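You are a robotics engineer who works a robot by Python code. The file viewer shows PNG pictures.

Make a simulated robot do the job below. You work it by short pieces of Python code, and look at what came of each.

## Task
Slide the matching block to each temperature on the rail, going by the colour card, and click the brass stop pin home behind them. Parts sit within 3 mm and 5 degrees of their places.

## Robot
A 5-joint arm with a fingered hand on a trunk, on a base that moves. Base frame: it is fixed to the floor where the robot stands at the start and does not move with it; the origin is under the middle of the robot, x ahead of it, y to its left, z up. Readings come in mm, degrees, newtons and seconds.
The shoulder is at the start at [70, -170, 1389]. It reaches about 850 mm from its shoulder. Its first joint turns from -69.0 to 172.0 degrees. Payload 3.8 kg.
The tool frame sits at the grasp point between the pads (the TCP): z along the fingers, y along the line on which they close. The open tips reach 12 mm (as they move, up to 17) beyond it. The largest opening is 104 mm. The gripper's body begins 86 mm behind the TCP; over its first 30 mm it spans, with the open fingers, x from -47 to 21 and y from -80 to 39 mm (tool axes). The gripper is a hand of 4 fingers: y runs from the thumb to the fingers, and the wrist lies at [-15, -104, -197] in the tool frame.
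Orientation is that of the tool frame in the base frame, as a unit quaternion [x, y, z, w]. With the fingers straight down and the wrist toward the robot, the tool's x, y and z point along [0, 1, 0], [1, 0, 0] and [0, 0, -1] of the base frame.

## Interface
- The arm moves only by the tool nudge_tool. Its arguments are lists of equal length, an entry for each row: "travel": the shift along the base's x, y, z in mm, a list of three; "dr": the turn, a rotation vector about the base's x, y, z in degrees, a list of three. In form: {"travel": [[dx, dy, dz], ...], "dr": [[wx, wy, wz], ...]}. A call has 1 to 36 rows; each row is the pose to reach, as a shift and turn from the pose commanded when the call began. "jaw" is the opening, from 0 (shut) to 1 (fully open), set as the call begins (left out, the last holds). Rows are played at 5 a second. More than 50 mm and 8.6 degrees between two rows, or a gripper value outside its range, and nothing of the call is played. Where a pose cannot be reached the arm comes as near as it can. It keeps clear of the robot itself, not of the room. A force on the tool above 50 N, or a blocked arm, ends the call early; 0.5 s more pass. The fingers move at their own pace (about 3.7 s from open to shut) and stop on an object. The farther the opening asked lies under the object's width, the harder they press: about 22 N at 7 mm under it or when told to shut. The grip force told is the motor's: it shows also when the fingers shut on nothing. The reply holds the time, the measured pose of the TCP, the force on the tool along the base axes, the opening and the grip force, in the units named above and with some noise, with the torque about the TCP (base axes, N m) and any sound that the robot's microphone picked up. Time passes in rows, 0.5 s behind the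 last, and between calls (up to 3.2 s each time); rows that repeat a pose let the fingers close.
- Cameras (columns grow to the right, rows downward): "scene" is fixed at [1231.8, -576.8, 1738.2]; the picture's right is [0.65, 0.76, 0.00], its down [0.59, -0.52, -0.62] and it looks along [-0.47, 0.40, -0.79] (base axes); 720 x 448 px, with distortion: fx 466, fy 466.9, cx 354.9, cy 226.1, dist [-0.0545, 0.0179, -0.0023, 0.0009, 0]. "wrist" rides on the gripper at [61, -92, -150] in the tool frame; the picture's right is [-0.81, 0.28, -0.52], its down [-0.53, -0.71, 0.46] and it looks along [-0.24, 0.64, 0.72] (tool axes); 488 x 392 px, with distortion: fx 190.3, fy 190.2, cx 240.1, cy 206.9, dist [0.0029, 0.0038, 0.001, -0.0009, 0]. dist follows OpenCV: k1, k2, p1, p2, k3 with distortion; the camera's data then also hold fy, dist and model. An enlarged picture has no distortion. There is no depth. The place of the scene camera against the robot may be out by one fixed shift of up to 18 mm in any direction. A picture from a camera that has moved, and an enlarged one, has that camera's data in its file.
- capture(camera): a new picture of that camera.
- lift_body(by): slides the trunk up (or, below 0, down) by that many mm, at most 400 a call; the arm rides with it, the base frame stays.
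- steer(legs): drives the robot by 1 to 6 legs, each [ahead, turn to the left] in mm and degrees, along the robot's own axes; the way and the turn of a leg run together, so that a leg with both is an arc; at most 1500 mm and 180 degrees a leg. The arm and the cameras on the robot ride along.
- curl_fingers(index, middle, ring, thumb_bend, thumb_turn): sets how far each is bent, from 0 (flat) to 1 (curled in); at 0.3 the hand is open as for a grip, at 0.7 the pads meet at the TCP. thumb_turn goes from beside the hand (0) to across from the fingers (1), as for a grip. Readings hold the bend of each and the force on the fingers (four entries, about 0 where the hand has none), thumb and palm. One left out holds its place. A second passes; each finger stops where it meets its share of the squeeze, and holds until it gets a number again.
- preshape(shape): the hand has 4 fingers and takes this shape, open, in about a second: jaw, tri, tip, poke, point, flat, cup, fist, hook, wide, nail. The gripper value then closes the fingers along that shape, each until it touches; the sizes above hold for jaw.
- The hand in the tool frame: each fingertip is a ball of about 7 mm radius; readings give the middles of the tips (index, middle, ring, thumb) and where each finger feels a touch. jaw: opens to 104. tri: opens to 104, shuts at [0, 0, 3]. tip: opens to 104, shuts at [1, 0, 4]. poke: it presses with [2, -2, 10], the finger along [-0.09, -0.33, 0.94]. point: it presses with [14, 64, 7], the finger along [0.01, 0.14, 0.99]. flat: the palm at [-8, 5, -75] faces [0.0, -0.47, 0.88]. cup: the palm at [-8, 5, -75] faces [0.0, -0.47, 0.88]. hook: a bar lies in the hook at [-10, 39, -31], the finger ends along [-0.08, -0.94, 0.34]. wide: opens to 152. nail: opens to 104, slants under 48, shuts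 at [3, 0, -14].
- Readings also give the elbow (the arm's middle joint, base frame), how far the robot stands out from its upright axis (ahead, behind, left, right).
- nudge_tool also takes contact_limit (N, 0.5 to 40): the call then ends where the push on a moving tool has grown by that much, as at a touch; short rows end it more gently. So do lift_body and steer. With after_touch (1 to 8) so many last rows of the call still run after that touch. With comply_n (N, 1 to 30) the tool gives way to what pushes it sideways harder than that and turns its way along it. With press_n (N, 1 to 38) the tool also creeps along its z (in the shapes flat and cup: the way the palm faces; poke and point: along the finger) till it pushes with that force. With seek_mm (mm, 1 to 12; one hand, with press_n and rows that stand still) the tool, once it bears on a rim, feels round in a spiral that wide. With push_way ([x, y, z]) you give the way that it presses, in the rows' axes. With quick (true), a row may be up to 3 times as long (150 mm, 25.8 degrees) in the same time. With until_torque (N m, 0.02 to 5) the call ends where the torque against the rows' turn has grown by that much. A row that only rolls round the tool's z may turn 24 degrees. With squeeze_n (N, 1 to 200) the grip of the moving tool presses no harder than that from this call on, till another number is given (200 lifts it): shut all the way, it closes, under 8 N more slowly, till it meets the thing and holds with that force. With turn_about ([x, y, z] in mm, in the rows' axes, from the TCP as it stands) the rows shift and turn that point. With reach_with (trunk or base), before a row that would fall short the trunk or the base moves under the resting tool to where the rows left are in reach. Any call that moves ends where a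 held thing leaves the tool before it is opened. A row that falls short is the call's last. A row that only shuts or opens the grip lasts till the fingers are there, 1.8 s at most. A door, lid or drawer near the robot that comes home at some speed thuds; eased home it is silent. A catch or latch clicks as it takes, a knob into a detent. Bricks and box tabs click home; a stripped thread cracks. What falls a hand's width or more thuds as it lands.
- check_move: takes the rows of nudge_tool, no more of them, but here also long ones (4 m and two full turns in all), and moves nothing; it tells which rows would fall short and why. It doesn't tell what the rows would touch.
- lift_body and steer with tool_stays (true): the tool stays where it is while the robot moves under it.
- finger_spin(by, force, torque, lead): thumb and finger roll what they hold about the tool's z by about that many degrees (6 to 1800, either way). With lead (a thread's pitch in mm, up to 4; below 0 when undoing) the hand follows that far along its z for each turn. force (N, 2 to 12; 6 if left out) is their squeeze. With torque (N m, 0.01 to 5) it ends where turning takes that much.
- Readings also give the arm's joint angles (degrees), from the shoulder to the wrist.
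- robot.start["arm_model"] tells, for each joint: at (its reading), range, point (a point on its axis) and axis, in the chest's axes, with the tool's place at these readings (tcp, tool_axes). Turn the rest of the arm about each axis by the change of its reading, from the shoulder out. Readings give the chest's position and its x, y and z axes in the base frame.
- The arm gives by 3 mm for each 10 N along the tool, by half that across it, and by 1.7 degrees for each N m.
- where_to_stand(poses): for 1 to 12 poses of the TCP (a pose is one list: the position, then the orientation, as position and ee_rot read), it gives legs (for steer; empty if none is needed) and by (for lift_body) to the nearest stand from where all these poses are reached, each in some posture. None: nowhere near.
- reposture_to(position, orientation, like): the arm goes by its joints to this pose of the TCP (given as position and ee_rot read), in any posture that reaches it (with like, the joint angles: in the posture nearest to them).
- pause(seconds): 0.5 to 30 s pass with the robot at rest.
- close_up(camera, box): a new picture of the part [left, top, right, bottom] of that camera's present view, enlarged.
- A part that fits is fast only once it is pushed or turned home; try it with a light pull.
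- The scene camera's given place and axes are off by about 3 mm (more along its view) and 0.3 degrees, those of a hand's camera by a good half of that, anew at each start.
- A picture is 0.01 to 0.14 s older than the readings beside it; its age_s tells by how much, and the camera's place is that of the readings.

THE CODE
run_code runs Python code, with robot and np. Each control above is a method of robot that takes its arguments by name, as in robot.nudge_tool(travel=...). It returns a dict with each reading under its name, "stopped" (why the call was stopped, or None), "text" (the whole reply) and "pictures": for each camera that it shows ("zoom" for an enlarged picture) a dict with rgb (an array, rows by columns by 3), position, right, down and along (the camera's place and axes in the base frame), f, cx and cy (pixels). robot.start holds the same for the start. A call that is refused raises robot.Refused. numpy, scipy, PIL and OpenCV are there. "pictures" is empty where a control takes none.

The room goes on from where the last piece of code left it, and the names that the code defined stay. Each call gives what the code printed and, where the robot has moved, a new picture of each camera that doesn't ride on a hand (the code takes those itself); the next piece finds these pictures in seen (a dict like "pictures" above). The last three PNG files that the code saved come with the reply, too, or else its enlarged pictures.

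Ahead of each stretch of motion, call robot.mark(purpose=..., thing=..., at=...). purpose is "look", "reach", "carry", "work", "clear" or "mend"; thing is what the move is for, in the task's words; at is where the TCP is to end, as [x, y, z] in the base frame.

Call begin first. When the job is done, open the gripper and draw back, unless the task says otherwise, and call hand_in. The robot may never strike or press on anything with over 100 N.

Request:
begin()

```text
The code runs in /workdir/runs/start0.
time: 0.0
position: [469.0, -393.1, 1028.0]
ee_rot: [0.707, 0.708, 0.0, -0.001]
force: [-0.9, -0.4, 0.1]
torque: [0.02, -0.02, -0.01]
finger_gap: 103.6
gripper_force: 0.0
shape: jaw
bend: [0.3, 0.3, 0.3, 0.3, 0.97]
finger forces: [0.1, 0.0, 0.0, 0.0, 0.0, 0.0]
fingertips: [[6.1, 58.0, 2.9], [-10.5, 58.9, 3.8], [-27.8, 59.2, 0.1], [-0.1, -58.8, 3.0]]
joint angles: [-53.0, 119.7, 0.0, 109.0, 0.0, -19.0, 119.7]
elbow: [220.1, -465.1, 1469.3]
trunk travel left (down, up): [-841.0, 99.0]
robot x, y, heading: [1.1, -2.7, -0.2]
stands out: [544.0, 272.0, 309.0, 539.0]
chest position: [0.6, -0.1, 1388.7]
chest axes: [[1.0, 0.0, 0.0], [0.0, 1.0, 0.0003], [0.0, -0.0003, 1.0]]
at 0 s; pictures: scene
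```

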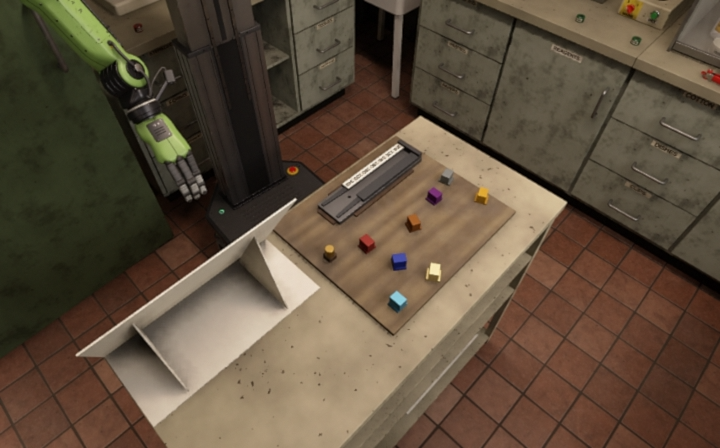

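```python
from PIL import Image
import json
print(robot.start.keys())
print(robot.start['arm_model'])
def save(p,name,scale=1):
    im=Image.fromarray(p['rgb'].astype('uint8'))
    if scale!=1: im=im.resize((int(im.width*scale),int(im.height*scale)),Image.LANCZOS)
    im.save(name)
def info(p): return {k:v for k,v in p.items() if k!='rgb'}
r=robot.close_up(camera='scene',box=[300,125,440,235]); z1=r['pictures']['zoom']; save(z1,'z1.png'); print(info(z1), z1['rgb'].shape)
r=robot.close_up(camera='scene',box=[270,130,530,340]); z2=r['pictures']['zoom']; save(z2,'z2.png')
r=robot.capture(camera='wrist'); w0=r['pictures']['wrist']; save(w0,'w0.png',2); print(info(w0))
```

```text
dict_keys(['stopped', 'text', 'time', 'position', 'ee_rot', 'force', 'torque', 'finger_gap', 'gripper_force', 'shape', 'bend', 'finger forces', 'fingertips', 'joint angles', 'elbow', 'trunk travel left (down, up)', 'robot x, y, heading', 'stands out', 'chest position', 'chest axes', 'pictures', 'arm_model'])
{'at': [-53.0, 119.74, 0.0, 109.04, 0.0, -19.03, 119.75], 'range': [[-66.0, 170.0], [-23.0, 147.0], [0.0, 0.0], [2.0, 144.0], [0.0, 0.0], [-115.0, 115.0], [-172.0, 172.0]], 'point': [[69.9, -100.1, 0.1], [69.9, -169.2, 0.1], [110.3, -257.6, 30.5], [222.3, -464.0, 77.9], [279.1, -462.6, 1.2], [363.9, -408.1, -163.1], [397.0, -408.1, -207.0]], 'axis': [[0.0, -1.0, 0.0003], [-0.6019, 0.0002, 0.7986], [0.0, 0.0, 0.0], [0.6934, 0.4963, 0.5225], [0.0, 0.0, 0.0], [0.6934, 0.4963, 0.5225], [0.6018, -0.0001, -0.7986]], 'slides': [False, False, False, False, False, False, False], 'tcp': [468.3, -393.1, -360.3], 'tool_axes': [[0.0, 1.0, -0.0001], [1.0, 0.0, 0.0], [0.0, -0.0001, -1.0]]}
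{'position': array([1231.8, -576.8, 1738.2]), 'right': array([0.6548, 0.7558, 0.    ]), 'down': array([ 0.5944, -0.515 , -0.6176]), 'along': array([-0.4668,  0.4044, -0.7865]), 'f': 1905.5, 'cx': 298.0, 'cy': 413.3, 'age_s': 0.075} (450, 720, 3)
{'position': array([ 377. , -331.6, 1177.6]), 'right': array([ 0.2751, -0.8107,  0.5169]), 'down': array([-0.713 , -0.5327, -0.4559]), 'along': array([ 0.6449, -0.243 , -0.7245]), 'f': 190.3, 'cx': 240.1, 'cy': 206.9, 'fy': 190.2, 'dist': array([ 0.0029,  0.0038,  0.001 , -0.0009,  0.    ]), 'model': 'radial', 'age_s': 0.088}
at 0 s; pictures: z1.png, z2.png, w0.png
```

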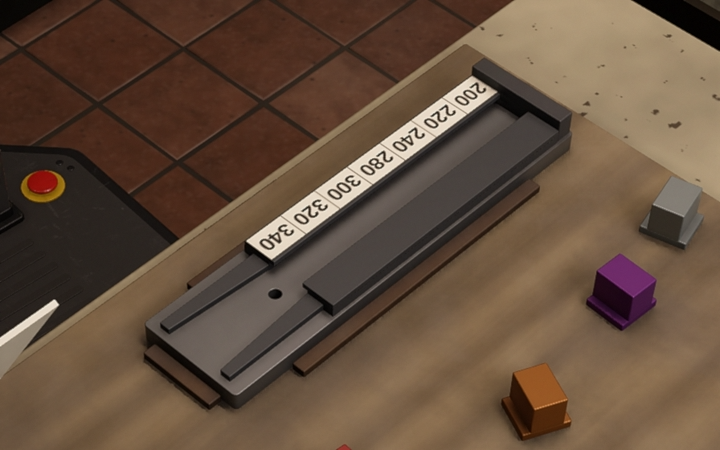

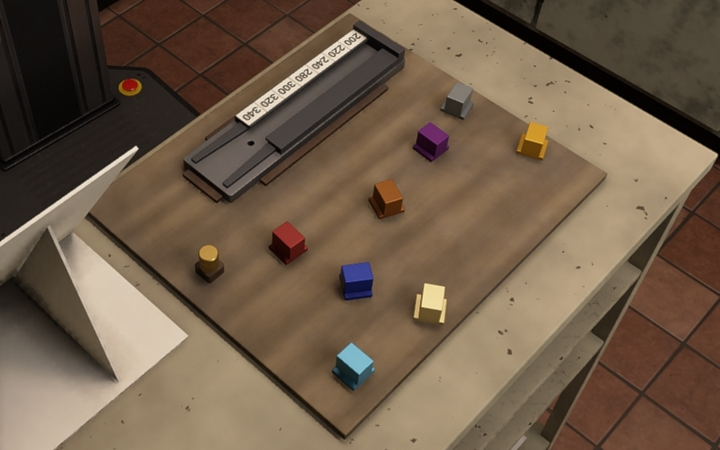

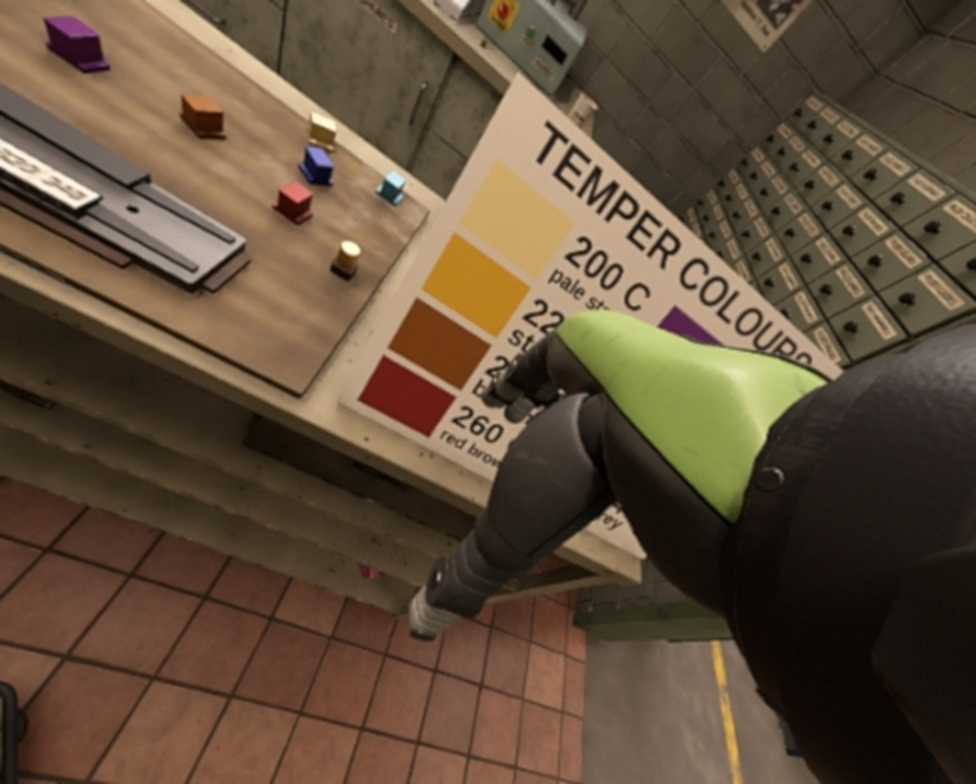

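```python
def zoom(cam,box,name=None):
    r=robot.close_up(camera=cam,box=[int(b) for b in box]); z=r['pictures']['zoom']
    if name: save(z,name)
    return z
wa=zoom('wrist',[160,30,440,290],'a.png'); print(info(wa),wa['rgb'].shape)
wb=zoom('wrist',[0,40,135,150],'b.png');print(info(wb))
wc=zoom('wrist',[120,50,220,145],'c.png');print(info(wc))
```

```text
{'position': array([ 377. , -331.6, 1177.6]), 'right': array([ 0.2751, -0.8107,  0.5169]), 'down': array([-0.713 , -0.5327, -0.4559]), 'along': array([ 0.6449, -0.243 , -0.7245]), 'f': 287.3, 'cx': 154.1, 'cy': 266.4, 'age_s': 0.088} (392, 488, 3)
{'position': array([ 377. , -331.6, 1177.6]), 'right': array([ 0.2751, -0.8107,  0.5169]), 'down': array([-0.713 , -0.5327, -0.4559]), 'along': array([ 0.6449, -0.243 , -0.7245]), 'f': 678.5, 'cx': 850.3, 'cy': 592.2, 'age_s': 0.088}
{'position': array([ 377. , -331.6, 1177.6]), 'right': array([ 0.2751, -0.8107,  0.5169]), 'down': array([-0.713 , -0.5327, -0.4559]), 'along': array([ 0.6449, -0.243 , -0.7245]), 'f': 785.5, 'cx': 532.0, 'cy': 646.9, 'age_s': 0.088}
at 0 s; pictures: a.png, b.png, c.png
```

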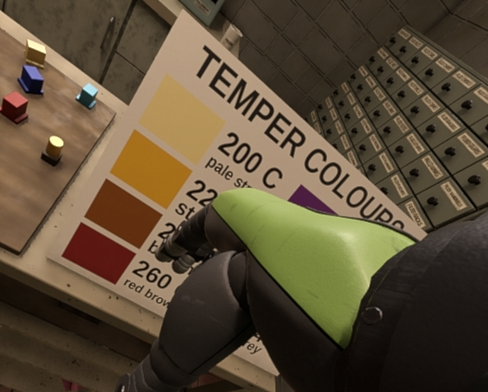

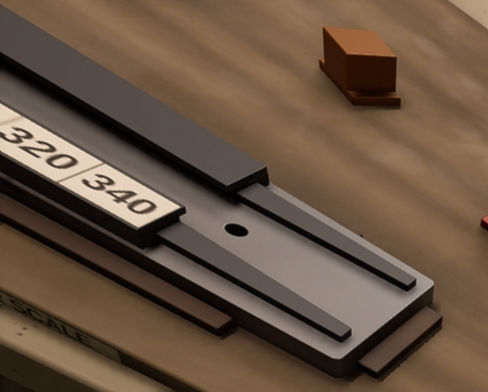

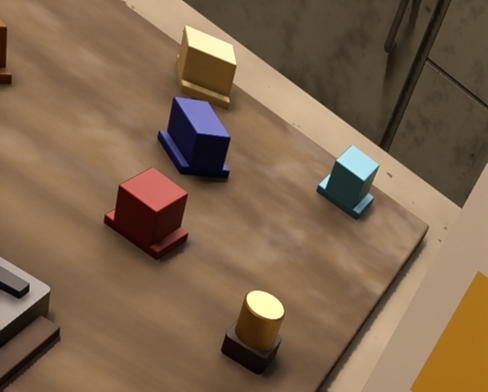

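```python
import cv2
from scipy.spatial.transform import Rotation as Rot
from scipy.optimize import least_squares
np.set_printoptions(precision=2,suppress=True,linewidth=160)
def Rm(p): return np.stack([p['right'],p['down'],p['along']],1)
def ray(p,u,v):
    fy=p.get('fy',p['f'])
    if 'dist' in p and p['dist'] is not None:
        K=np.array([[p['f'],0,p['cx']],[0,fy,p['cy']],[0,0,1.]])
        x,y=cv2.undistortPoints(np.array([[[u,v]]],float),K,np.array(p['dist'],float))[0,0]
    else: x,y=(u-p['cx'])/p['f'],(v-p['cy'])/fy
    d=Rm(p)@np.array([x,y,1.]); return np.array(p['position'],float),d/np.linalg.norm(d)
def proj(p,X):
    X=np.atleast_2d(np.array(X,float)); c=(X-p['position'])@Rm(p)
    x=c[:,0]/c[:,2]; y=c[:,1]/c[:,2]
    if 'dist' in p and p['dist'] is not None:
        k1,k2,p1,p2,k3=p['dist']; r2=x*x+y*y; s=1+k1*r2+k2*r2**2+k3*r2**3
        x,y=x*s+2*p1*x*y+p2*(r2+2*x*x), y*s+p1*(r2+2*y*y)+2*p2*x*y
    return np.stack([p['f']*x+p['cx'],p.get('fy',p['f'])*y+p['cy']],1)
def onz(p,u,v,z):
    o,d=ray(p,u,v); return o+d*(z-o[2])/d[2]
def tri(obs):
    A=np.zeros((3,3));b=np.zeros(3);rs=[]
    for p,u,v in obs:
        o,d=ray(p,u,v);M=np.eye(3)-np.outer(d,d);A+=M;b+=M@o;rs.append((M,o))
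    X=np.linalg.solve(A,b); return X,[round(float(np.linalg.norm(M@(X-o))),2) for M,o in rs]
print('hole',tri([(z1,275.5,294),(wb,236,229.5)]))
print('pin top',tri([(z2,208.5,252),(wc,263.5,305)]))
print('board corner',tri([(z2,345,434),(wc,427,228)]))
sa=zoom('scene',[308,175,383,228],'a.png'); print(info(sa))
sb=zoom('scene',[360,132,435,185],'b.png')
sc=zoom('scene',[310,222,385,275],'c.png')
```

```text
hole (array([633.41, -76.21, 864.24]), [0.64, 0.64])
pin top (array([ 735.31, -221.67,  884.91]), [0.79, 0.79])
board corner (array([ 968.26, -242.69,  848.11]), [0.53, 0.53])
{'position': array([1231.8, -576.8, 1738.2]), 'right': array([0.65, 0.76, 0.  ]), 'down': array([ 0.59, -0.52, -0.62]), 'along': array([-0.47,  0.4 , -0.79]), 'f': 3960.2, 'cx': 440.0, 'cy': 433.3, 'age_s': 0.075}
at 0 s; pictures: a.png, b.png, c.png
```

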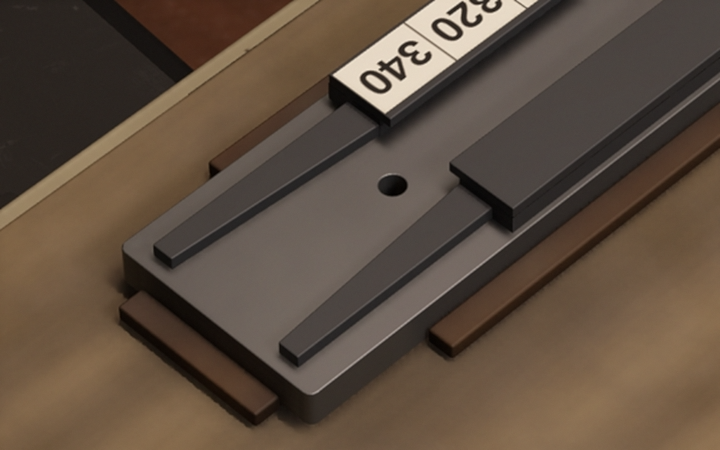

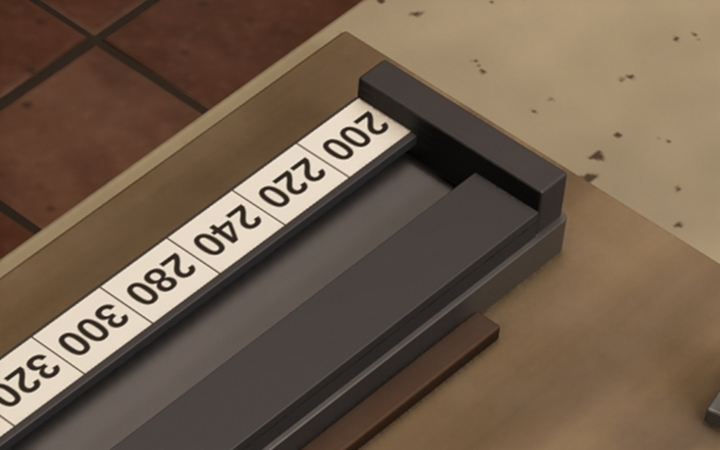

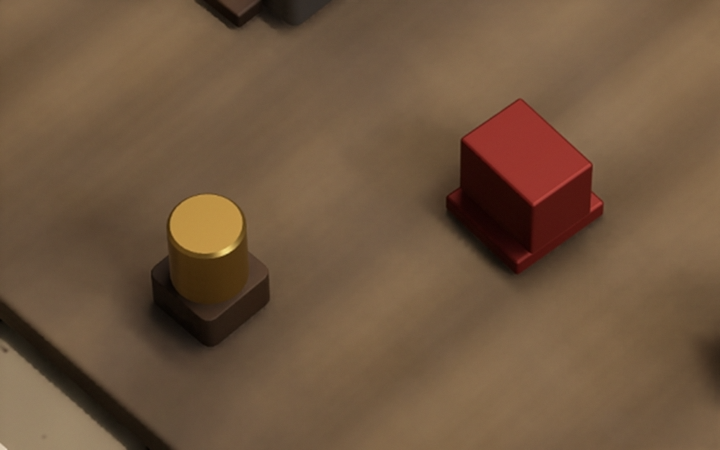

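```python
cen={'grey':(446,177),'straw':(482,196),'purple':(434,196),'brown':(413,223),'red':(367,243),'dblue':(399,261),'pale':(433,272),'lblue':(398,301),'pin':(329,253)}
Z={}
for k,(u,v) in cen.items():
    Z[k]=zoom('scene',[u-32,v-20,u+32,v+20])
print(info(Z['pale']))
def mosaic(ims,n):
    rows=[np.concatenate(ims[i:i+n],1) for i in range(0,len(ims),n)]
    return np.concatenate(rows,0)
ks=list(cen)
Image.fromarray(mosaic([Z[k]['rgb'][25:425,160:560] for k in ks[:4]],2).astype('uint8')).save('a.png')
Image.fromarray(mosaic([Z[k]['rgb'][25:425,160:560] for k in ks[4:8]],2).astype('uint8')).save('b.png')
save(Z['pin'],'c.png')
```

```text
{'position': array([1231.8, -576.8, 1738.2]), 'right': array([0.65, 0.76, 0.  ]), 'down': array([ 0.59, -0.52, -0.62]), 'along': array([-0.47,  0.4 , -0.79]), 'f': 5205.4, 'cx': -515.0, 'cy': -289.1, 'age_s': 0.075}
at 0 s; pictures: a.png, b.png, c.png
```

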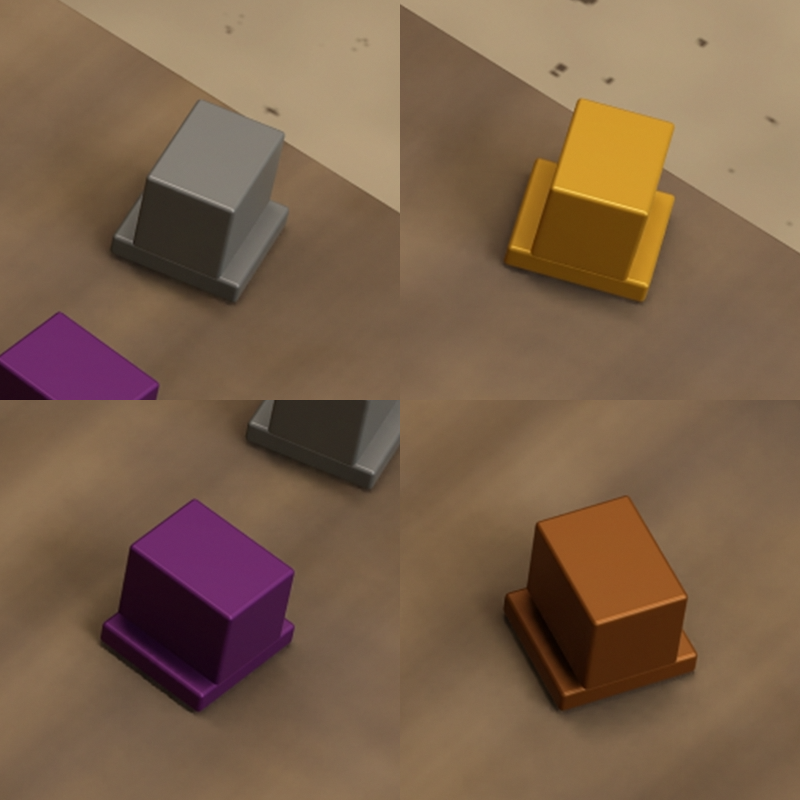

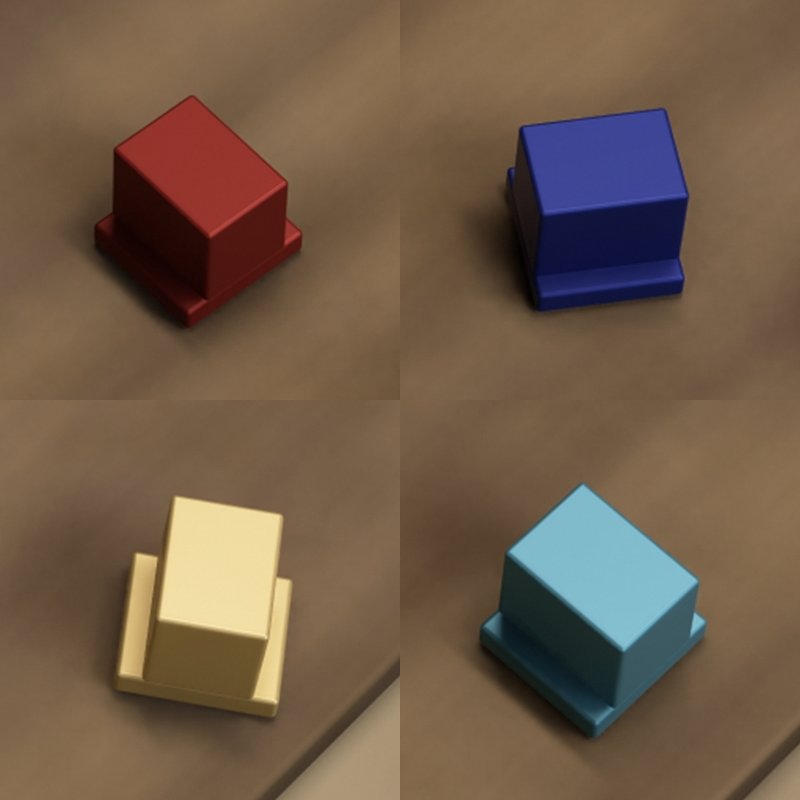

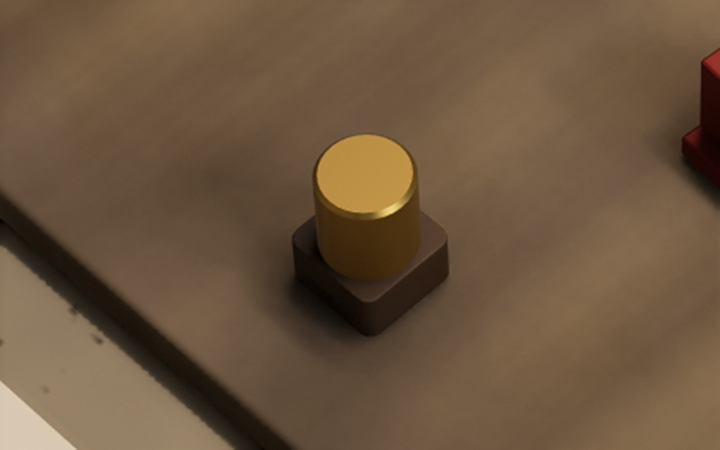

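```python
def mz(pt): return (pt[0]%400+160, pt[1]%400+25)
tops={'grey':[(200,99),(285,132),(233,212),(147,177)],
'straw':[(580,98),(675,122),(647,213),(551,187)],
'purple':[(131,546),(195,498),(294,571),(231,620)],
'brown':[(537,522),(628,495),(688,597),(596,626)],
'red':[(114,149),(192,95),(288,181),(211,237)],
'dblue':[(666,108),(689,196),(542,214),(520,126)],
'pale':[(174,495),(283,513),(268,639),(157,620)],
'lblue':[(506,553),(583,483),(699,580),(624,651)]}
zt=876
B={}
for k,t in tops.items():
    P=np.array([onz(Z[k],*mz(q),zt) for q in t])
    l=(P[3]-P[0]+P[2]-P[1])/2; w=(P[1]-P[0]+P[2]-P[3])/2
    B[k]=P
    print(k,P.mean(0),'L',np.linalg.norm(l).round(1),'W',np.linalg.norm(w).round(1),'angL',np.degrees(np.arctan2(l[1],l[0])).round(1),'angW',np.degrees(np.arctan2(w[1],w[0])).round(1))
# heights from the pale block end face
def onplane(p,u,v,P0,n):
    o,d=ray(p,u,v); return o+d*((P0-o)@n)/(d@n)
for k,pts in {'pale':[(116,675),(277,703),(115,690),(275,718)],'straw':[(508,249),(646,286),(505,265),(644,303)],'brown':[(563,694),(697,654),(563,710),(696,670)]}.items():
    P=B[k]; l=(P[3]-P[0]+P[2]-P[1])/2; l/=np.linalg.norm(l)
    Q=np.array([onplane(Z[k],*mz(q),(P[2]+P[3])/2,l) for q in pts]); print(k,Q[:,2],np.linalg.norm(Q[0]-Q[1]))
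print('rail pts')
for n,a,b in [('guideL end outer',(153,248),(336,333)),('guideL end inner',(170,259),(351,324)),('guideR inner',(279,342),(404,284)),('guideR outer',(298,355),(416,276)),('lipL inner',(388,115),(185,208)),('lipL outer',(331,75),(137,232)),('lipR inner',(450,164),(228,187)),('lipR outer',(514,210),(267,167)),('hole',(392,185),(236,229.5))]:
    print(n,tri([(sa,*a),(wb,*b)]))
print('red top', [tri([(Z['red'],*mz(a)),(wc,*b)]) for a,b in zip(tops['red'],[(153,212),(117,187),(152,168),(187,194)])])
```

```text
grey [745.17 161.93 876.  ] L 29.7 W 21.4 angL -71.8 angW 18.3
straw [848.69 180.44 876.  ] L 29.4 W 21.5 angL -63.0 angW 28.5
purple [770.42  88.23 876.  ] L 29.7 W 21.4 angL 1.0 angW 91.9
brown [797.25 -13.73 876.  ] L 29.9 W 21.4 angL -20.6 angW 70.0
red [ 768.88 -138.65  876.  ] L 29.4 W 21.3 angL 0.3 angW 90.1
dblue [ 852.78 -116.66  876.  ] L 29.8 W 21.4 angL -122.5 angW -32.2
pale [925.85 -79.09 876.  ] L 29.9 W 21.6 angL -53.0 angW 37.6
lblue [ 924.99 -190.31  876.  ] L 29.4 W 21.3 angL 4.1 angW 93.9
pale [853.77 854.09 848.27 848.56] 31.84872249702539
straw [852.73 853.54 847.39 848.01] 31.390541855007402
brown [854.78 854.59 848.89 848.78] 31.459475490850085
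rail pts
guideL end outer (array([ 608.78, -145.52,  868.68]), [2.11, 2.11])
guideL end inner (array([ 616.96, -146.08,  870.66]), [1.49, 1.49])
guideR inner (array([ 660.35, -141.32,  868.71]), [1.25, 1.25])
guideR outer (array([ 668.74, -141.5 ,  870.28]), [0.86, 0.86])
lipL inner (array([619.06, -66.32, 875.17]), [0.02, 0.02])
lipL outer (array([594.43, -67.6 , 873.73]), [0.18, 0.18])
lipR inner (array([644.85, -64.11, 874.23]), [0.48, 0.48])
lipR outer (array([670.52, -61.75, 874.25]), [0.56, 0.56])
hole (array([633.2 , -76.47, 864.47]), [0.7, 0.7])
red top [(array([ 754.23, -148.46,  876.96]), [1.28, 1.28]), (array([ 754.33, -127.63,  876.65]), [0.68, 0.68]), (array([ 784.2 , -128.19,  877.68]), [0.54, 0.54]), (array([ 784.23, -149.2 ,  877.44]), [0.64, 0.64])]
at 0 s; pictures: none, as the robot has not moved
```

```python
s0=robot.start['pictures']['scene']
print('card top left',tri([(s0,296,200),(w0,258.5,36.5)]))
zc=tri([(s0,296,200),(w0,258.5,36.5)])[0][2]
print('card top right',onz(s0,77,354,zc))
for n,(u,v) in {'cardbase1':(319,287),'cardbase2':(153,425),'tbl1':(421,116),'tbl2':(566,203)}.items(): print(n,onz(s0,u,v,840))
print('card bottom left',onz(w0,170,202,840),'table corner',onz(w0,320,281,840))
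for n,(u,v) in {'b1':(352,13),'b2':(606,174),'b3':(345,434),'b4':(90,213)}.items(): print(n,onz(z2,u,v,848))
print('base corner',onz(s0,300,160,300),onz(s0,325,182,300),onz(s0,208,205,300))
am=robot.start['arm_model']
J=[0,1,3,5,6]
q0=np.array(am['at']);PT=np.array(am['point']);AX=np.array(am['axis']);RG=np.array(am['range'])
T0R=np.array(am['tool_axes']).T;T0p=np.array(am['tcp'])
def fk(q5):
    R=np.eye(3);t=np.zeros(3);pts=[]
    for j,q in zip(J,q5):
        pts.append(R@PT[j]+t)
        Rj=Rot.from_rotvec(AX[j]/np.linalg.norm(AX[j])*np.radians(q-q0[j])).as_matrix()
        t=R@(PT[j]-Rj@PT[j])+t;R=R@Rj
    return R@T0p+t,R@T0R,pts
Rdown=np.array([[0,1,0],[1,0,0],[0,0,-1.]]).T
def Rtool(yaw,pitch=0,roll=0):
    # yaw about base z; pitch about tool y (closing line); roll about tool x
    return Rot.from_euler('z',yaw,degrees=True).as_matrix()@Rdown@Rot.from_euler('y',pitch,degrees=True).as_matrix()@Rot.from_euler('x',roll,degrees=True).as_matrix()
def ik6(p,R,base=(0,0,0),x0=None):
    Rb=Rot.from_euler('z',base[2],degrees=True).as_matrix()
    pl=Rb.T@(np.array(p,float)-[base[0],base[1],0]);Rl=Rb.T@R
    def f(x):
        a,b,_=fk(x[:5]); return np.r_[a+[0,0,x[5]]-pl,300*Rot.from_matrix(b@Rl.T).as_rotvec()]
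    if x0 is None:x0=np.r_[q0[J],1250]
    lo=np.r_[RG[J,0],548];hi=np.r_[RG[J,1],1487]
    s=least_squares(f,np.clip(x0,lo+.01,hi-.01),bounds=(lo,hi),x_scale=[1,1,1,1,1,5])
    return s.x,np.linalg.norm(s.fun)
for bx in (0,150):
  for n,p in {'entry':(637,-125,885),'end':(618,130,885),'pale':(926,-79,868),'purple':(770,88,868)}.items():
    for yaw in (-30,4,37,90):
        x,e=ik6(p,Rtool(yaw),(bx,0,0)); print(bx,n,yaw,x.round(0),round(e,1))
```

```text
card top left (array([ 739.1 , -290.17, 1103.24]), [1.46, 1.46])
card top right [ 769.29 -710.64 1103.24]
cardbase1 [ 776.47 -288.15  840.  ]
cardbase2 [ 808.47 -708.68  840.  ]
tbl1 [510.87 311.51 840.  ]
tbl2 [997.96 344.58 840.  ]
card bottom left [ 587.2 -305.8  840. ] table corner [ 615.18 -721.15  840.  ]
b1 [533.5  187.38 848.  ]
b2 [931.73 215.14 848.  ]
b3 [ 968.25 -243.21  848.  ]
b4 [ 583.69 -274.73  848.  ]
base corner [-60.93 221.9  300.  ] [115.89 222.18 300.  ] [ -97.91 -220.41  300.  ]
0 entry -30 [ -41.  147.  118.  -23.  172. 1103.] 197.4
0 entry 4 [ -27.  147.  117.   -5.  150. 1015.] 158.2
0 entry 37 [-19. 147. 113.  14. 126. 969.] 163.7
0 entry 90 [ -25.  147.  105.   41.   76. 1001.] 216.4
0 end -30 [ -23.  147.  138.  -25.  172. 1029.] 378.9
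0 end 4 [-11. 147. 137. -11. 158. 970.] 350.0
0 end 37 [ -6. 147. 135.   1. 135. 952.] 352.0
0 end 90 [ -10.  130.  137.   17.   78. 1001.] 383.6
0 pale -30 [-36. 147.  95.  -4. 172. 978.] 392.9
0 pale 4 [-30. 147.  97.   3. 152. 944.] 385.2
0 pale 37 [-26. 147.  97.  12. 127. 933.] 405.5
0 pale 90 [-30. 147.  93.  35.  72. 969.] 455.3
0 purple -30 [-26. 147. 121. -15. 172. 988.] 414.2
0 purple 4 [-18. 147. 121.  -5. 156. 944.] 395.4
0 purple 37 [-14. 147. 121.   5. 132. 931.] 405.4
0 purple 90 [-18. 147. 116.  26.  79. 970.] 448.7
150 entry -30 [ -49.  147.  138.  -49.  172. 1170.] 144.9
150 entry 4 [ -31.  147.  138.  -26.  148. 1084.] 91.5
150 entry 37 [-14. 147. 130.   6. 127. 993.] 73.1
150 entry 90 [ -20.  141.  121.   36.   77. 1021.] 117.9
150 end -30 [ -27.  147.  144.  -26.  172. 1068.] 337.1
150 end 4 [ -5. 147. 144.  -6. 160. 967.] 296.5
150 end 37 [  1. 143. 144.   5. 136. 950.] 286.3
150 end 90 [  -9.  128.  144.   18.   81. 1009.] 303.5
150 pale -30 [ -35.  147.  107.  -10.  172. 1013.] 297.4
150 pale 4 [-26. 147. 108.   0. 151. 960.] 277.1
150 pale 37 [-22. 147. 107.  13. 127. 940.] 291.9
150 pale 90 [-26. 147. 101.  37.  74. 976.] 342.5
150 purple -30 [ -26.  147.  136.  -25.  172. 1021.] 346.1
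150 purple 4 [-13. 147. 134. -10. 156. 959.] 315.9
150 purple 37 [ -8. 147. 133.   3. 134. 938.] 318.0
150 purple 90 [-11. 133. 133.  20.  78. 986.] 353.8
at 0 s; pictures: none, as the robot has not moved
```

```python
rng=np.random.default_rng(0)
def ikall(p,R,base=(0,0,0),n=14):
    out=[]
    for i in range(n):
        x0=np.r_[rng.uniform(RG[J,0],RG[J,1]),rng.uniform(900,1450)]
        x,e=ik6(p,R,base,x0)
        if not any(np.abs(x-o[0]).max()<3 for o in out): out.append((x,e))
    out.sort(key=lambda o:o[1]); return out
import time;t=time.time()
for bx in (0,150):
  for n,p in {'entry':(637,-125,885),'end':(618,130,885),'pale':(926,-79,868),'purple':(770,88,868)}.items():
    for yaw in (-30,4,37,90):
        o=ikall(p,Rtool(yaw),(bx,0,0),8); print(bx,n,yaw,[(x.round(0),round(e,1)) for x,e in o[:2]])
print(time.time()-t)
def pose(p,R): return list(map(float,p))+list(map(float,Rot.from_matrix(R).as_quat()))
print(robot.where_to_stand(poses=[pose((637,-125,885),Rtool(4))])['text'])
print(robot.where_to_stand(poses=[pose((637,-125,885),Rtool(4)),pose((618,130,885),Rtool(4))])['text'])
print(robot.where_to_stand(poses=[pose((926,-79,868),Rtool(37))])['text'])
```

```text
0 entry -30 [(array([  43.,    3.,   95., -105.,   25., 1120.]), np.float64(88.4)), (array([ -41.,  147.,  118.,  -23.,  172., 1103.]), np.float64(197.4))]
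0 entry 4 [(array([  28.,   -2.,   58.,  -48.,   -4., 1422.]), np.float64(0.0)), (array([ -27.,  147.,  117.,   -5.,  150., 1015.]), np.float64(158.2))]
0 entry 37 [(array([  43.,   -8.,   91., -102.,  -30., 1136.]), np.float64(77.2)), (array([-19., 147., 113.,  14., 126., 969.]), np.float64(163.7))]
0 entry 90 [(array([  44.,  -12.,   70., -106.,  -81., 1231.]), np.float64(160.8)), (array([ -25.,  147.,  105.,   41.,   76., 1001.]), np.float64(216.4))]
0 end -30 [(array([ 129.,  -23.,    2., -101.,   49.,  717.]), np.float64(86.0)), (array([  51.,  -15.,    2.,  -23.,   31., 1445.]), np.float64(175.5))]
0 end 4 [(array([  50.,  -18.,    2.,  -15.,    2., 1448.]), np.float64(84.0)), (array([-11., 147., 137., -11., 158., 970.]), np.float64(350.0))]
0 end 37 [(array([  43.,  -22.,   25.,  -36.,  -27., 1415.]), np.float64(0.0)), (array([ -6., 147., 135.,   1., 135., 952.]), np.float64(352.0))]
0 end 90 [(array([  43.,  -23.,   40.,  -70.,  -73., 1364.]), np.float64(110.6)), (array([ -10.,  130.,  137.,   17.,   78., 1001.]), np.float64(383.6))]
0 pale -30 [(array([  86.,   -2.,   10.,  -52.,   26., 1038.]), np.float64(153.7)), (array([-36., 147.,  95.,  -4., 172., 978.]), np.float64(392.9))]
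0 pale 4 [(array([  85.,   -5.,   11.,  -48.,    1., 1041.]), np.float64(110.7)), (array([-30., 147.,  97.,   3., 152., 944.]), np.float64(385.2))]
0 pale 37 [(array([  82.,   -8.,   14.,  -51.,  -24., 1065.]), np.float64(152.0)), (array([-26., 147.,  97.,  12., 127., 933.]), np.float64(405.5))]
0 pale 90 [(array([  77.,  -11.,   19.,  -68.,  -74., 1114.]), np.float64(259.9)), (array([-30., 147.,  93.,  35.,  72., 969.]), np.float64(455.3))]
0 purple -30 [(array([109., -17.,   2., -78.,  43., 861.]), np.float64(124.8)), (array([-26., 147., 121., -15., 172., 988.]), np.float64(414.2))]
0 purple 4 [(array([101., -19.,   2., -64.,  14., 937.]), np.float64(39.2)), (array([ -13.,  147.,  121.,    1., -172.,  900.]), np.float64(429.5))]
0 purple 37 [(array([  72.,  -20.,   26.,  -61.,  -18., 1122.]), np.float64(42.7)), (array([-14., 147., 121.,   5., 132., 931.]), np.float64(405.4))]
0 purple 90 [(array([  63.,  -23.,   36.,  -76.,  -67., 1175.]), np.float64(162.5)), (array([-18., 147., 116.,  26.,  79., 970.]), np.float64(448.7))]
150 entry -30 [(array([  19.,    5.,  129., -115.,   27., 1168.]), np.float64(83.3)), (array([ 148.,   -4.,    2., -115.,   27.,  548.]), np.float64(87.3))]
150 entry 4 [(array([   1.,   -3.,   81.,  -46.,   -5., 1487.]), np.float64(0.3)), (array([ -31.,  147.,  138.,  -26.,  148., 1084.]), np.float64(91.5))]
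150 entry 37 [(array([  21.,  -12.,  125., -115.,  -34., 1171.]), np.float64(62.0)), (array([-14., 147., 130.,   6., 127., 993.]), np.float64(73.1))]
150 entry 90 [(array([ -20.,  141.,  121.,   36.,   77., 1021.]), np.float64(117.9)), (array([  19.,  -16.,  103., -115.,  -85., 1286.]), np.float64(134.3))]
150 end -30 [(array([  -1.,  -19.,   69.,  -29.,   13., 1487.]), np.float64(184.3)), (array([ -21.,  147.,  144.,  -19., -172., 1034.]), np.float64(336.5))]
150 end 4 [(array([ 139.,  -23.,   19., -115.,   21.,  582.]), np.float64(74.4)), (array([   1.,  -23.,   67.,  -29.,  -16., 1487.]), np.float64(90.8))]
150 end 37 [(array([  12.,  -23.,   57.,  -40.,  -38., 1487.]), np.float64(28.1)), (array([ 125.,  -23.,   36., -115.,   -4.,  618.]), np.float64(147.3))]
150 end 90 [(array([  24.,  -23.,   44.,  -63.,  -80., 1487.]), np.float64(87.5)), (array([  -9.,  128.,  144.,   18.,   81., 1009.]), np.float64(303.5))]
150 pale -30 [(array([105.,  -4.,   2., -74.,  29., 890.]), np.float64(99.5)), (array([ -35.,  147.,  107.,  -10.,  172., 1013.]), np.float64(297.4))]
150 pale 4 [(array([103.,  -6.,   2., -68.,   2., 919.]), np.float64(0.7)), (array([  76.,   -5.,    2.,  -41.,    0., 1206.]), np.float64(9.7))]
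150 pale 37 [(array([  65.,   -9.,   37.,  -68.,  -26., 1150.]), np.float64(78.7)), (array([-22., 147., 107.,  13., 127., 940.]), np.float64(291.9))]
150 pale 90 [(array([  66.,  -12.,   33.,  -83.,  -76., 1180.]), np.float64(186.0)), (array([-26., 147., 101.,  37.,  74., 976.]), np.float64(342.5))]
150 purple -30 [(array([  49.,  -12.,    2.,  -20.,   30., 1450.]), np.float64(161.8)), (array([ -26.,  147.,  136.,  -25.,  172., 1021.]), np.float64(346.1))]
150 purple 4 [(array([ 121.,  -22.,   17., -101.,   19.,  697.]), np.float64(0.0)), (array([  48.,  -15.,    2.,  -14.,    0., 1450.]), np.float64(69.8))]
150 purple 37 [(array([  33.,  -21.,   61.,  -63.,  -30., 1316.]), np.float64(0.0)), (array([ -8., 147., 133.,   3., 134., 938.]), np.float64(318.0))]
150 purple 90 [(array([  42.,  -23.,   53.,  -83.,  -74., 1297.]), np.float64(103.9)), (array([-11., 133., 133.,  20.,  78., 986.]), np.float64(353.8))]
15.845266580581665
legs: [[75.0, 0.0]]
by: 0.0
legs: None
by: None
legs: [[0.0, -18.4], [237.2, 0.0], [0.0, 48.4]]
by: -300.0
at 0 s; pictures: scene
```

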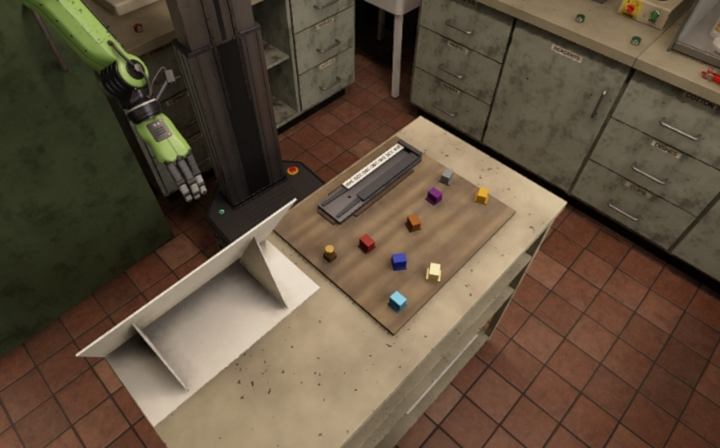

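```python
p,R,pts=fk(np.zeros(5)); print(p,'\n',R,'\n',np.array(pts))
def axes_at(q5):
    R=np.eye(3);o=[]
    for j,q in zip(J,q5):
        o.append(R@AX[j]); R=R@Rot.from_rotvec(AX[j]/np.linalg.norm(AX[j])*np.radians(q-q0[j])).as_matrix()
    return np.array(o)
print(axes_at(np.zeros(5)).round(4).tolist())
za=zoom('scene',[150,100,380,260],'a.png')
zb=zoom('scene',[0,0,360,224],'b.png')
zc_=zoom('wrist',[0,150,300,392],'c.png')
```

```text
[  34.66 -154.51 -843.29] 
 [[-0.   0.8 -0.6]
 [ 1.  -0.  -0. ]
 [-0.  -0.6 -0.8]] 
 [[  69.9  -100.1     0.1 ]
 [  69.92 -169.2     0.11]
 [  99.6  -169.34 -339.46]
 [  69.97 -169.44 -622.97]
 [  69.96 -169.48 -677.95]]
[[0.0, -1.0, 0.0003], [-1.0, -0.0, -0.0001], [0.0, -1.0001, 0.0004], [0.0, -1.0001, 0.0004], [0.0, -0.0003, -1.0]]
at 0 s; pictures: a.png, b.png, c.png
```

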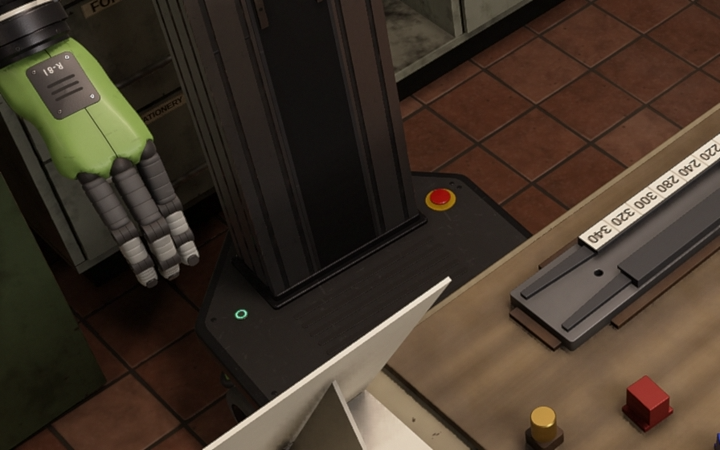

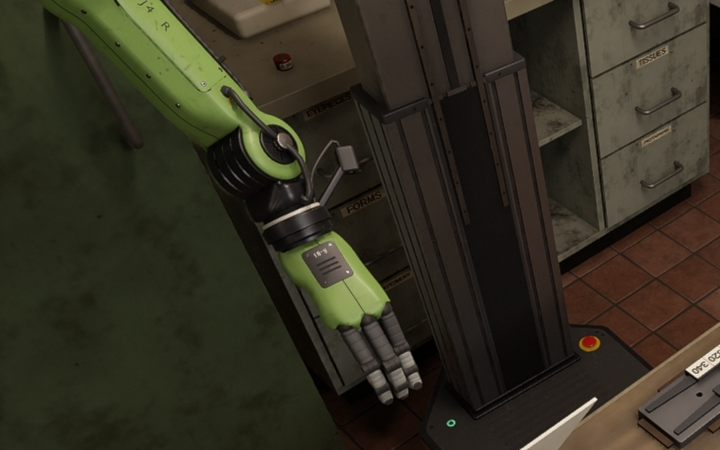

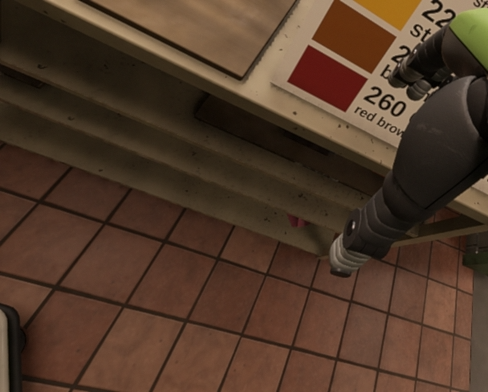

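```python
for n,(u,v) in {'green1':(171,236),'green2':(0,356),'cab1':(355,82),'cab2':(275,130),'cab3':(165,197),'sinkleg':(396,96),'cabR1':(412,105),'cabR2':(720,310)}.items(): print(n,onz(s0,u,v,0))
for z in (200,250,300): print(z,onz(w0,9,345,z),onz(w0,9,390,z),onz(za,470,175,z),onz(za,197,322,z),onz(za,560,240,z))
S0=np.array([69.9,-169.3,0.1]); UA=np.array([29.7,-339.6]); FA=np.array([-29.65,-283.5])
Rz0=fk(np.zeros(5))[1]; Rz0=Rot.from_matrix(Rz0).as_matrix()
Wt=Rz0.T@(np.array([69.97,-169.44,-622.97])-fk(np.zeros(5))[0]); At=Rz0.T@np.array([0,0,-1.]); print(Wt,At)
L1=np.linalg.norm(UA);L2=np.linalg.norm(FA); a1=np.arctan2(UA[0],-UA[1]); a2=np.arctan2(FA[0],-FA[1])
def wrap(a): return (a+180)%360-180
def aik(p,R,bx,by,h,zc,br):
    # vectorised in bx,by,h,zc. returns q(5), residual angle(deg), ok
    W=np.array(p)+R@Wt; a=R@At; xt=R[:,0]
    c,s=np.cos(np.radians(h)),np.sin(np.radians(h))
    def tob(v): return c*v[0]+s*v[1],-s*v[0]+c*v[1],v[2]+0*c
    wx,wy,wz=tob((W[0]-bx,W[1]-by,W[2]-zc)); wx=wx-S0[0];wy=wy-S0[1];wz=wz-S0[2]
    d2=wx**2+wy**2+wz**2; ce=(d2-L1**2-L2**2)/(2*L1*L2); ok=np.abs(ce)<1
    q4=np.arccos(np.clip(ce,-1,1))+a1-a2
    px=L1*np.sin(a1)+L2*np.sin(a2+q4); pd=L1*np.cos(a1)+L2*np.cos(a2+q4)
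    s2=-wy/pd; ok=ok&(np.abs(s2)<1); q2=np.arcsin(np.clip(s2,-1,1))
    if br: q2=np.pi-q2
    q1=np.arctan2(wx,-wz)-np.arctan2(px,pd*np.cos(q2))
    def loc(v):
        x,y,z=tob(v); x1=np.cos(q1)*x+np.sin(q1)*z; z1=-np.sin(q1)*x+np.cos(q1)*z
        return x1,np.cos(q2)*y-np.sin(q2)*z1,np.sin(q2)*y+np.cos(q2)*z1
    ax,ay,az=loc(a); res=np.degrees(np.arcsin(np.clip(ay,-1,1))); t=np.arctan2(ax,-az); q6=t-q4
    xx,xy,xz=loc(xt); xf=np.cos(t)*xx+np.sin(t)*xz; q7=np.arctan2(xf,xy)
    q=wrap(np.degrees(np.stack(np.broadcast_arrays(q1,q2,q4,q6,q7),-1)))
    mar=np.minimum(q-RG[J,0],RG[J,1]-q).min(-1)
    return q,res,np.where(ok,mar,-99)
print(aik((469,-393.1,1028),Rtool(0),0.6,0,0,1388.7,1))
print(aik((637,-125,885),Rtool(4),0,0,0,1422,0))
```

```text
green1 [-321.22 -376.69    0.  ]
green2 [ -228.26 -1188.81     0.  ]
cab1 [-668.07 1069.66    0.  ]
cab2 [-619.9   426.97    0.  ]
cab3 [-565.73 -284.96    0.  ]
sinkleg [-395.85 1164.4     0.  ]
cabR1 [-270.19 1175.7     0.  ]
cabR2 [1562.66 1191.35   -0.  ]
200 [ 267.45 -130.8   200.  ] [ 185.79 -212.28  200.  ] [-131.51  281.93  200.  ] [-148.29 -229.57  200.  ] [ 84.1  301.59 200.  ]
250 [ 273.06 -141.07  250.  ] [ 195.57 -218.38  250.  ] [-87.19 254.02 250.  ] [-103.43 -240.86  250.  ] [121.41 273.03 250.  ]
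300 [ 278.66 -151.34  300.  ] [ 205.35 -224.49  300.  ] [-42.88 226.11 300.  ] [ -58.57 -252.15  300.  ] [158.71 244.48 300.  ]
[ -15.   -104.38 -197.21] [0.  0.6 0.8]
(array([-53.11, 119.85, 109.01, -19.04, 119.85]), np.float64(-0.09920114852582734), array(12.89))
(array([ 27.72,  -2.44,  57.43, -48.23,  -3.59]), np.float64(0.010314122070962566), array(20.56))
at 0 s; pictures: none, as the robot has not moved
```

```python
BL={'pale':(925.85,-79.1,37.3),'straw':(848.7,180.4,27.6),'brown':(797.25,-13.7,69.6),'purple':(770.4,88.2,91.4),'dblue':(852.8,-116.7,-32.4),'lblue':(925,-190.3,94),'grey':(745.2,161.9,18.2)}
CA=np.array([587.,-303,840]);CB=np.array([739.,-290,1103]);cu=np.array([30.,-420,0]);cl=np.linalg.norm(cu);cu/=cl
cv_=CB-CA;cv_-=cu*(cv_@cu);ch=np.linalg.norm(cv_);cv_/=ch;cn=np.cross(cu,cv_)
def dcard(X):
    d=X-CA;a=d@cu;b=d@cv_;c=d@cn
    return np.sqrt((a-np.clip(a,0,cl))**2+(b-np.clip(b,0,ch))**2+c**2)
def elbow(q,bx,by,h,zc):
    q1,q2=np.radians(q[...,0]),np.radians(q[...,1])
    x1=UA[0]+0*q1;y=UA[1]*np.sin(q2);z1=UA[1]*np.cos(q2)
    x=np.cos(q1)*x1-np.sin(q1)*z1+S0[0];z=np.sin(q1)*x1+np.cos(q1)*z1;y=y+S0[1]
    c,s=np.cos(np.radians(h)),np.sin(np.radians(h))
    return np.stack([bx+c*x-s*y,by+s*x+c*y,zc+z],-1),np.stack(np.broadcast_arrays(bx+c*S0[0]-s*S0[1],by+s*S0[0]+c*S0[1],zc+0*z),-1)
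def armclear(p,R,q,bx,by,h,zc):
    E,S=elbow(q,bx,by,h,zc);W=np.array(p)+R@Wt;m=np.full(E.shape[:-1],1e3)
    for t in np.linspace(0,1,6):
        for X,r in ((W+(E-W)*t,50),(E+(S-E)*t,60)):
            m=np.minimum(m,dcard(X)-r)
            dx=np.maximum(0,(537-0.075*X[...,1])-X[...,0]);dz=np.maximum(0,X[...,2]-895)
            m=np.minimum(m,np.hypot(dx,dz)-r)
    for X,r in (((-12,-20,-100),50),((61,-92,-150),25),((0,-60,0),12),((-28,60,0),12)):
        m=np.minimum(m,dcard(np.array(p)+R@np.array(X))-r)
    return m
gx=np.arange(-100,221,20.);gy=np.arange(-400,601,25.);gh=np.arange(-45,136,5.);gz=np.arange(900,1481,10.)
GX,GY,GH=np.meshgrid(gx,gy,gh,indexing='ij')
room=(GX<200-0.075*GY)&(np.hypot(GX+321,GY+377)>360)&((GY>-377)|(GX>50))
def feas(p,R,mm=6):
    q,res,mar=zip(*[aik(p,R,GX[...,None],GY[...,None],GH[...,None],gz,br) for br in (0,1)])
    zs=np.full(GX.shape+(len(gz),),False)
    for qq,r,m in zip(q,res,mar):
        cr=np.zeros_like(zs); cr[...,1:]=(r[...,1:]*r[...,:-1]<0)&(m[...,:-1]>-50)
        g=(cr|(np.abs(r)<0.5))&(m>mm)&(qq[...,2]>25)&room[...,None]
        i=np.nonzero(g)
        c=armclear(p,R,qq[i],GX[i[:3]],GY[i[:3]],GH[i[:3]],gz[i[3]])
        zs[tuple(a[c>25] for a in i)]=True
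    return zs
t=time.time()
F={}
for k,(x,y,yaw) in BL.items():
    for fl in (0,180):
        F[k,fl]=feas((x,y,872),Rtool(yaw-fl)); print(k,fl,F[k,fl].any(-1).sum())
F['in']=feas((637,-120,888),Rtool(4));F['out']=feas((631,-50,888),Rtool(4))
pl=F['in'].any(-1)&F['out'].any(-1);print(pl.sum(),time.time()-t)
A={k:(F[k,0]|F[k,180]).any(-1) for k in BL}
cnt=sum(A[k].astype(int) for k in BL)*pl
print(cnt.max(),{k:(A[k]&pl).sum() for k in BL})
for i in list(zip(*np.nonzero(cnt==cnt.max())))[:40]: print(GX[i],GY[i],GH[i],{k:gz[(F[k,0]|F[k,180])[i]] for k in BL if A[k][i]},gz[F['in'][i]],gz[F['out'][i]])
```

```text
pale 0 871
pale 180 0
straw 0 1512
straw 180 0
brown 0 2337
brown 180 124
purple 0 2131
purple 180 396
dblue 0 775
dblue 180 27
lblue 0 63
lblue 180 100
grey 0 2871
grey 180 0
1734 21.612627029418945
6 {'pale': np.int64(165), 'straw': np.int64(300), 'brown': np.int64(603), 'purple': np.int64(623), 'dblue': np.int64(330), 'lblue': np.int64(33), 'grey': np.int64(518)}
120.0 -100.0 60.0 {'pale': array([1220.]), 'brown': array([1270.]), 'purple': array([1180.]), 'dblue': array([1480.]), 'lblue': array([1120., 1210.]), 'grey': array([1390., 1400.])} [1360.] [1390.]
140.0 -100.0 55.0 {'pale': array([1220.]), 'brown': array([1250.]), 'purple': array([1140.]), 'dblue': array([1450.]), 'lblue': array([1220., 1230.]), 'grey': array([1260., 1270., 1280.])} [1360. 1370.] [1350.]
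at 0 s; pictures: none, as the robot has not moved
```

```python
gzf=np.arange(800,1486,2.)
def sols(p,R,b,mm=0):
    o=[]
    for br in (0,1):
        q,r,m=aik(p,R,b[0],b[1],b[2],gzf,br)
        for i in np.nonzero((r[1:]*r[:-1]<0)&(m[1:]>mm)&(m[:-1]>mm))[0]:
            z=gzf[i]+2*r[i]/(r[i]-r[i+1]); qq,rr,mg=aik(p,R,b[0],b[1],b[2],z,br)
            o.append((round(float(z)),qq.round(0),round(float(armclear(p,R,qq,b[0],b[1],b[2],z)))))
    return o
for b in [(120,-100,60),(140,-100,55),(170,-100,60),(170,-50,60),(170,-100,75),(170,-50,90),(190,-75,50)]:
    print('base',b)
    for k,(x,y,yaw) in BL.items(): print('  ',k,sols((x,y,872),Rtool(yaw),b))
    print('   in',sols((637,-120,888),Rtool(4),b));print('   out',sols((631,-50,888),Rtool(4),b))
```

```text
base (120, -100, 60)
   pale [(1221, array([-59., 105.,  59.,  17., 124.]), 74)]
   straw [(821, array([  90.,   32.,   56., -109.,    0.]), -60)]
   brown [(1267, array([-52., 100.,  81.,  15.,  92.]), 90)]
   purple [(1178, array([-48., 116.,  82.,  28.,  91.]), 124)]
   dblue [(1481, array([ 15.,  38.,  32., -45.,  83.]), 124)]
   lblue []
   grey [(1391, array([ 14.,  24.,  75., -61.,  42.]), 124)]
   in []
   out [(1385, array([-33.,  46., 117., -71.,  86.]), 141)]
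base (140, -100, 55)
   pale [(1216, array([-58., 111.,  67.,  12., 126.]), 72)]
   straw [(831, array([  87.,   26.,   62., -112.,    2.]), -60)]
   brown [(1244, array([-51., 107.,  89.,  11.,  95.]), 84)]
   purple [(1134, array([-44., 124.,  88.,  27.,  96.]), 124)]
   dblue [(1448, array([  9.,  37.,  54., -60.,  82.]), 124)]
   lblue []
   grey [(1271, array([ 18.,  22.,  96., -84.,  35.]), 39)]
   in [(1366, array([-45.,  57., 123., -67.,  97.]), 121)]
   out [(1348, array([-28.,  42., 125., -80.,  77.]), 141)]
base (170, -100, 60)
   pale [(1271, array([-58., 100.,  72.,   4., 119.]), 75)]
   straw []
   brown [(1297, array([-53.,  96.,  91.,   5.,  88.]), 83)]
   purple [(1215, array([-49., 113.,  93.,  17.,  89.]), 124)]
   dblue []
   lblue [(1115, array([-55.,  99.,  25.,  84.,  71.]), -5)]
   grey [(1316, array([  9.,  25.,  98., -79.,  44.]), 66)]
   in []
   out [(1326, array([-39.,  50., 134., -84.,  92.]), 141)]
base (170, -50, 60)
   pale [(1286, array([-56.,  93.,  68.,   9., 112.]), 79)]
   straw []
   brown [(1326, array([-53.,  88.,  86.,  10.,  80.]), 90)]
   purple [(1258, array([-52., 105.,  92.,  17.,  80.]), 124)]
   dblue []
   lblue []
   grey [(1397, array([ -0.,  27.,  91., -64.,  48.]), 124)]
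   in []
   out []
base (170, -100, 75)
   pale [(1343, array([-54.,  77.,  57.,  10., 108.]), 82)]
   straw []
   brown [(1389, array([-52.,  71.,  75.,  12.,  76.]), 95)]
   purple []
   dblue []
   lblue []
   grey [(1459, array([ -5.,  33.,  76., -53.,  66.]), 124)]
   in []
   out []
base (170, -50, 90)
   pale [(1381, array([-44.,  56.,  18.,  36.,  97.]), 115)]
   straw []
   brown [(1472, array([-44.,  49.,  38.,  36.,  64.]), 124)]
   purple [(1419, array([-53.,  62.,  60.,  31.,  61.]), 124)]
   dblue []
   lblue []
   grey []
   in []
   out []
base (190, -75, 50)
   pale [(1239, array([-57., 112.,  80.,   2., 122.]), 74)]
   straw []
   brown [(1251, array([-51., 108., 100.,   3.,  92.]), 80)]
   purple [(1136, array([-41., 127., 101.,  19.,  96.]), 124)]
   dblue [(1423, array([ -0.,  37.,  75., -71.,  84.]), 111)]
   lblue [(1116, array([-53., 107.,  39.,  77.,  71.]), -9)]
   grey []
   in []
   out [(1283, array([-29.,  41., 142., -93.,  73.]), 115)]
at 0 s; pictures: none, as the robot has not moved
```

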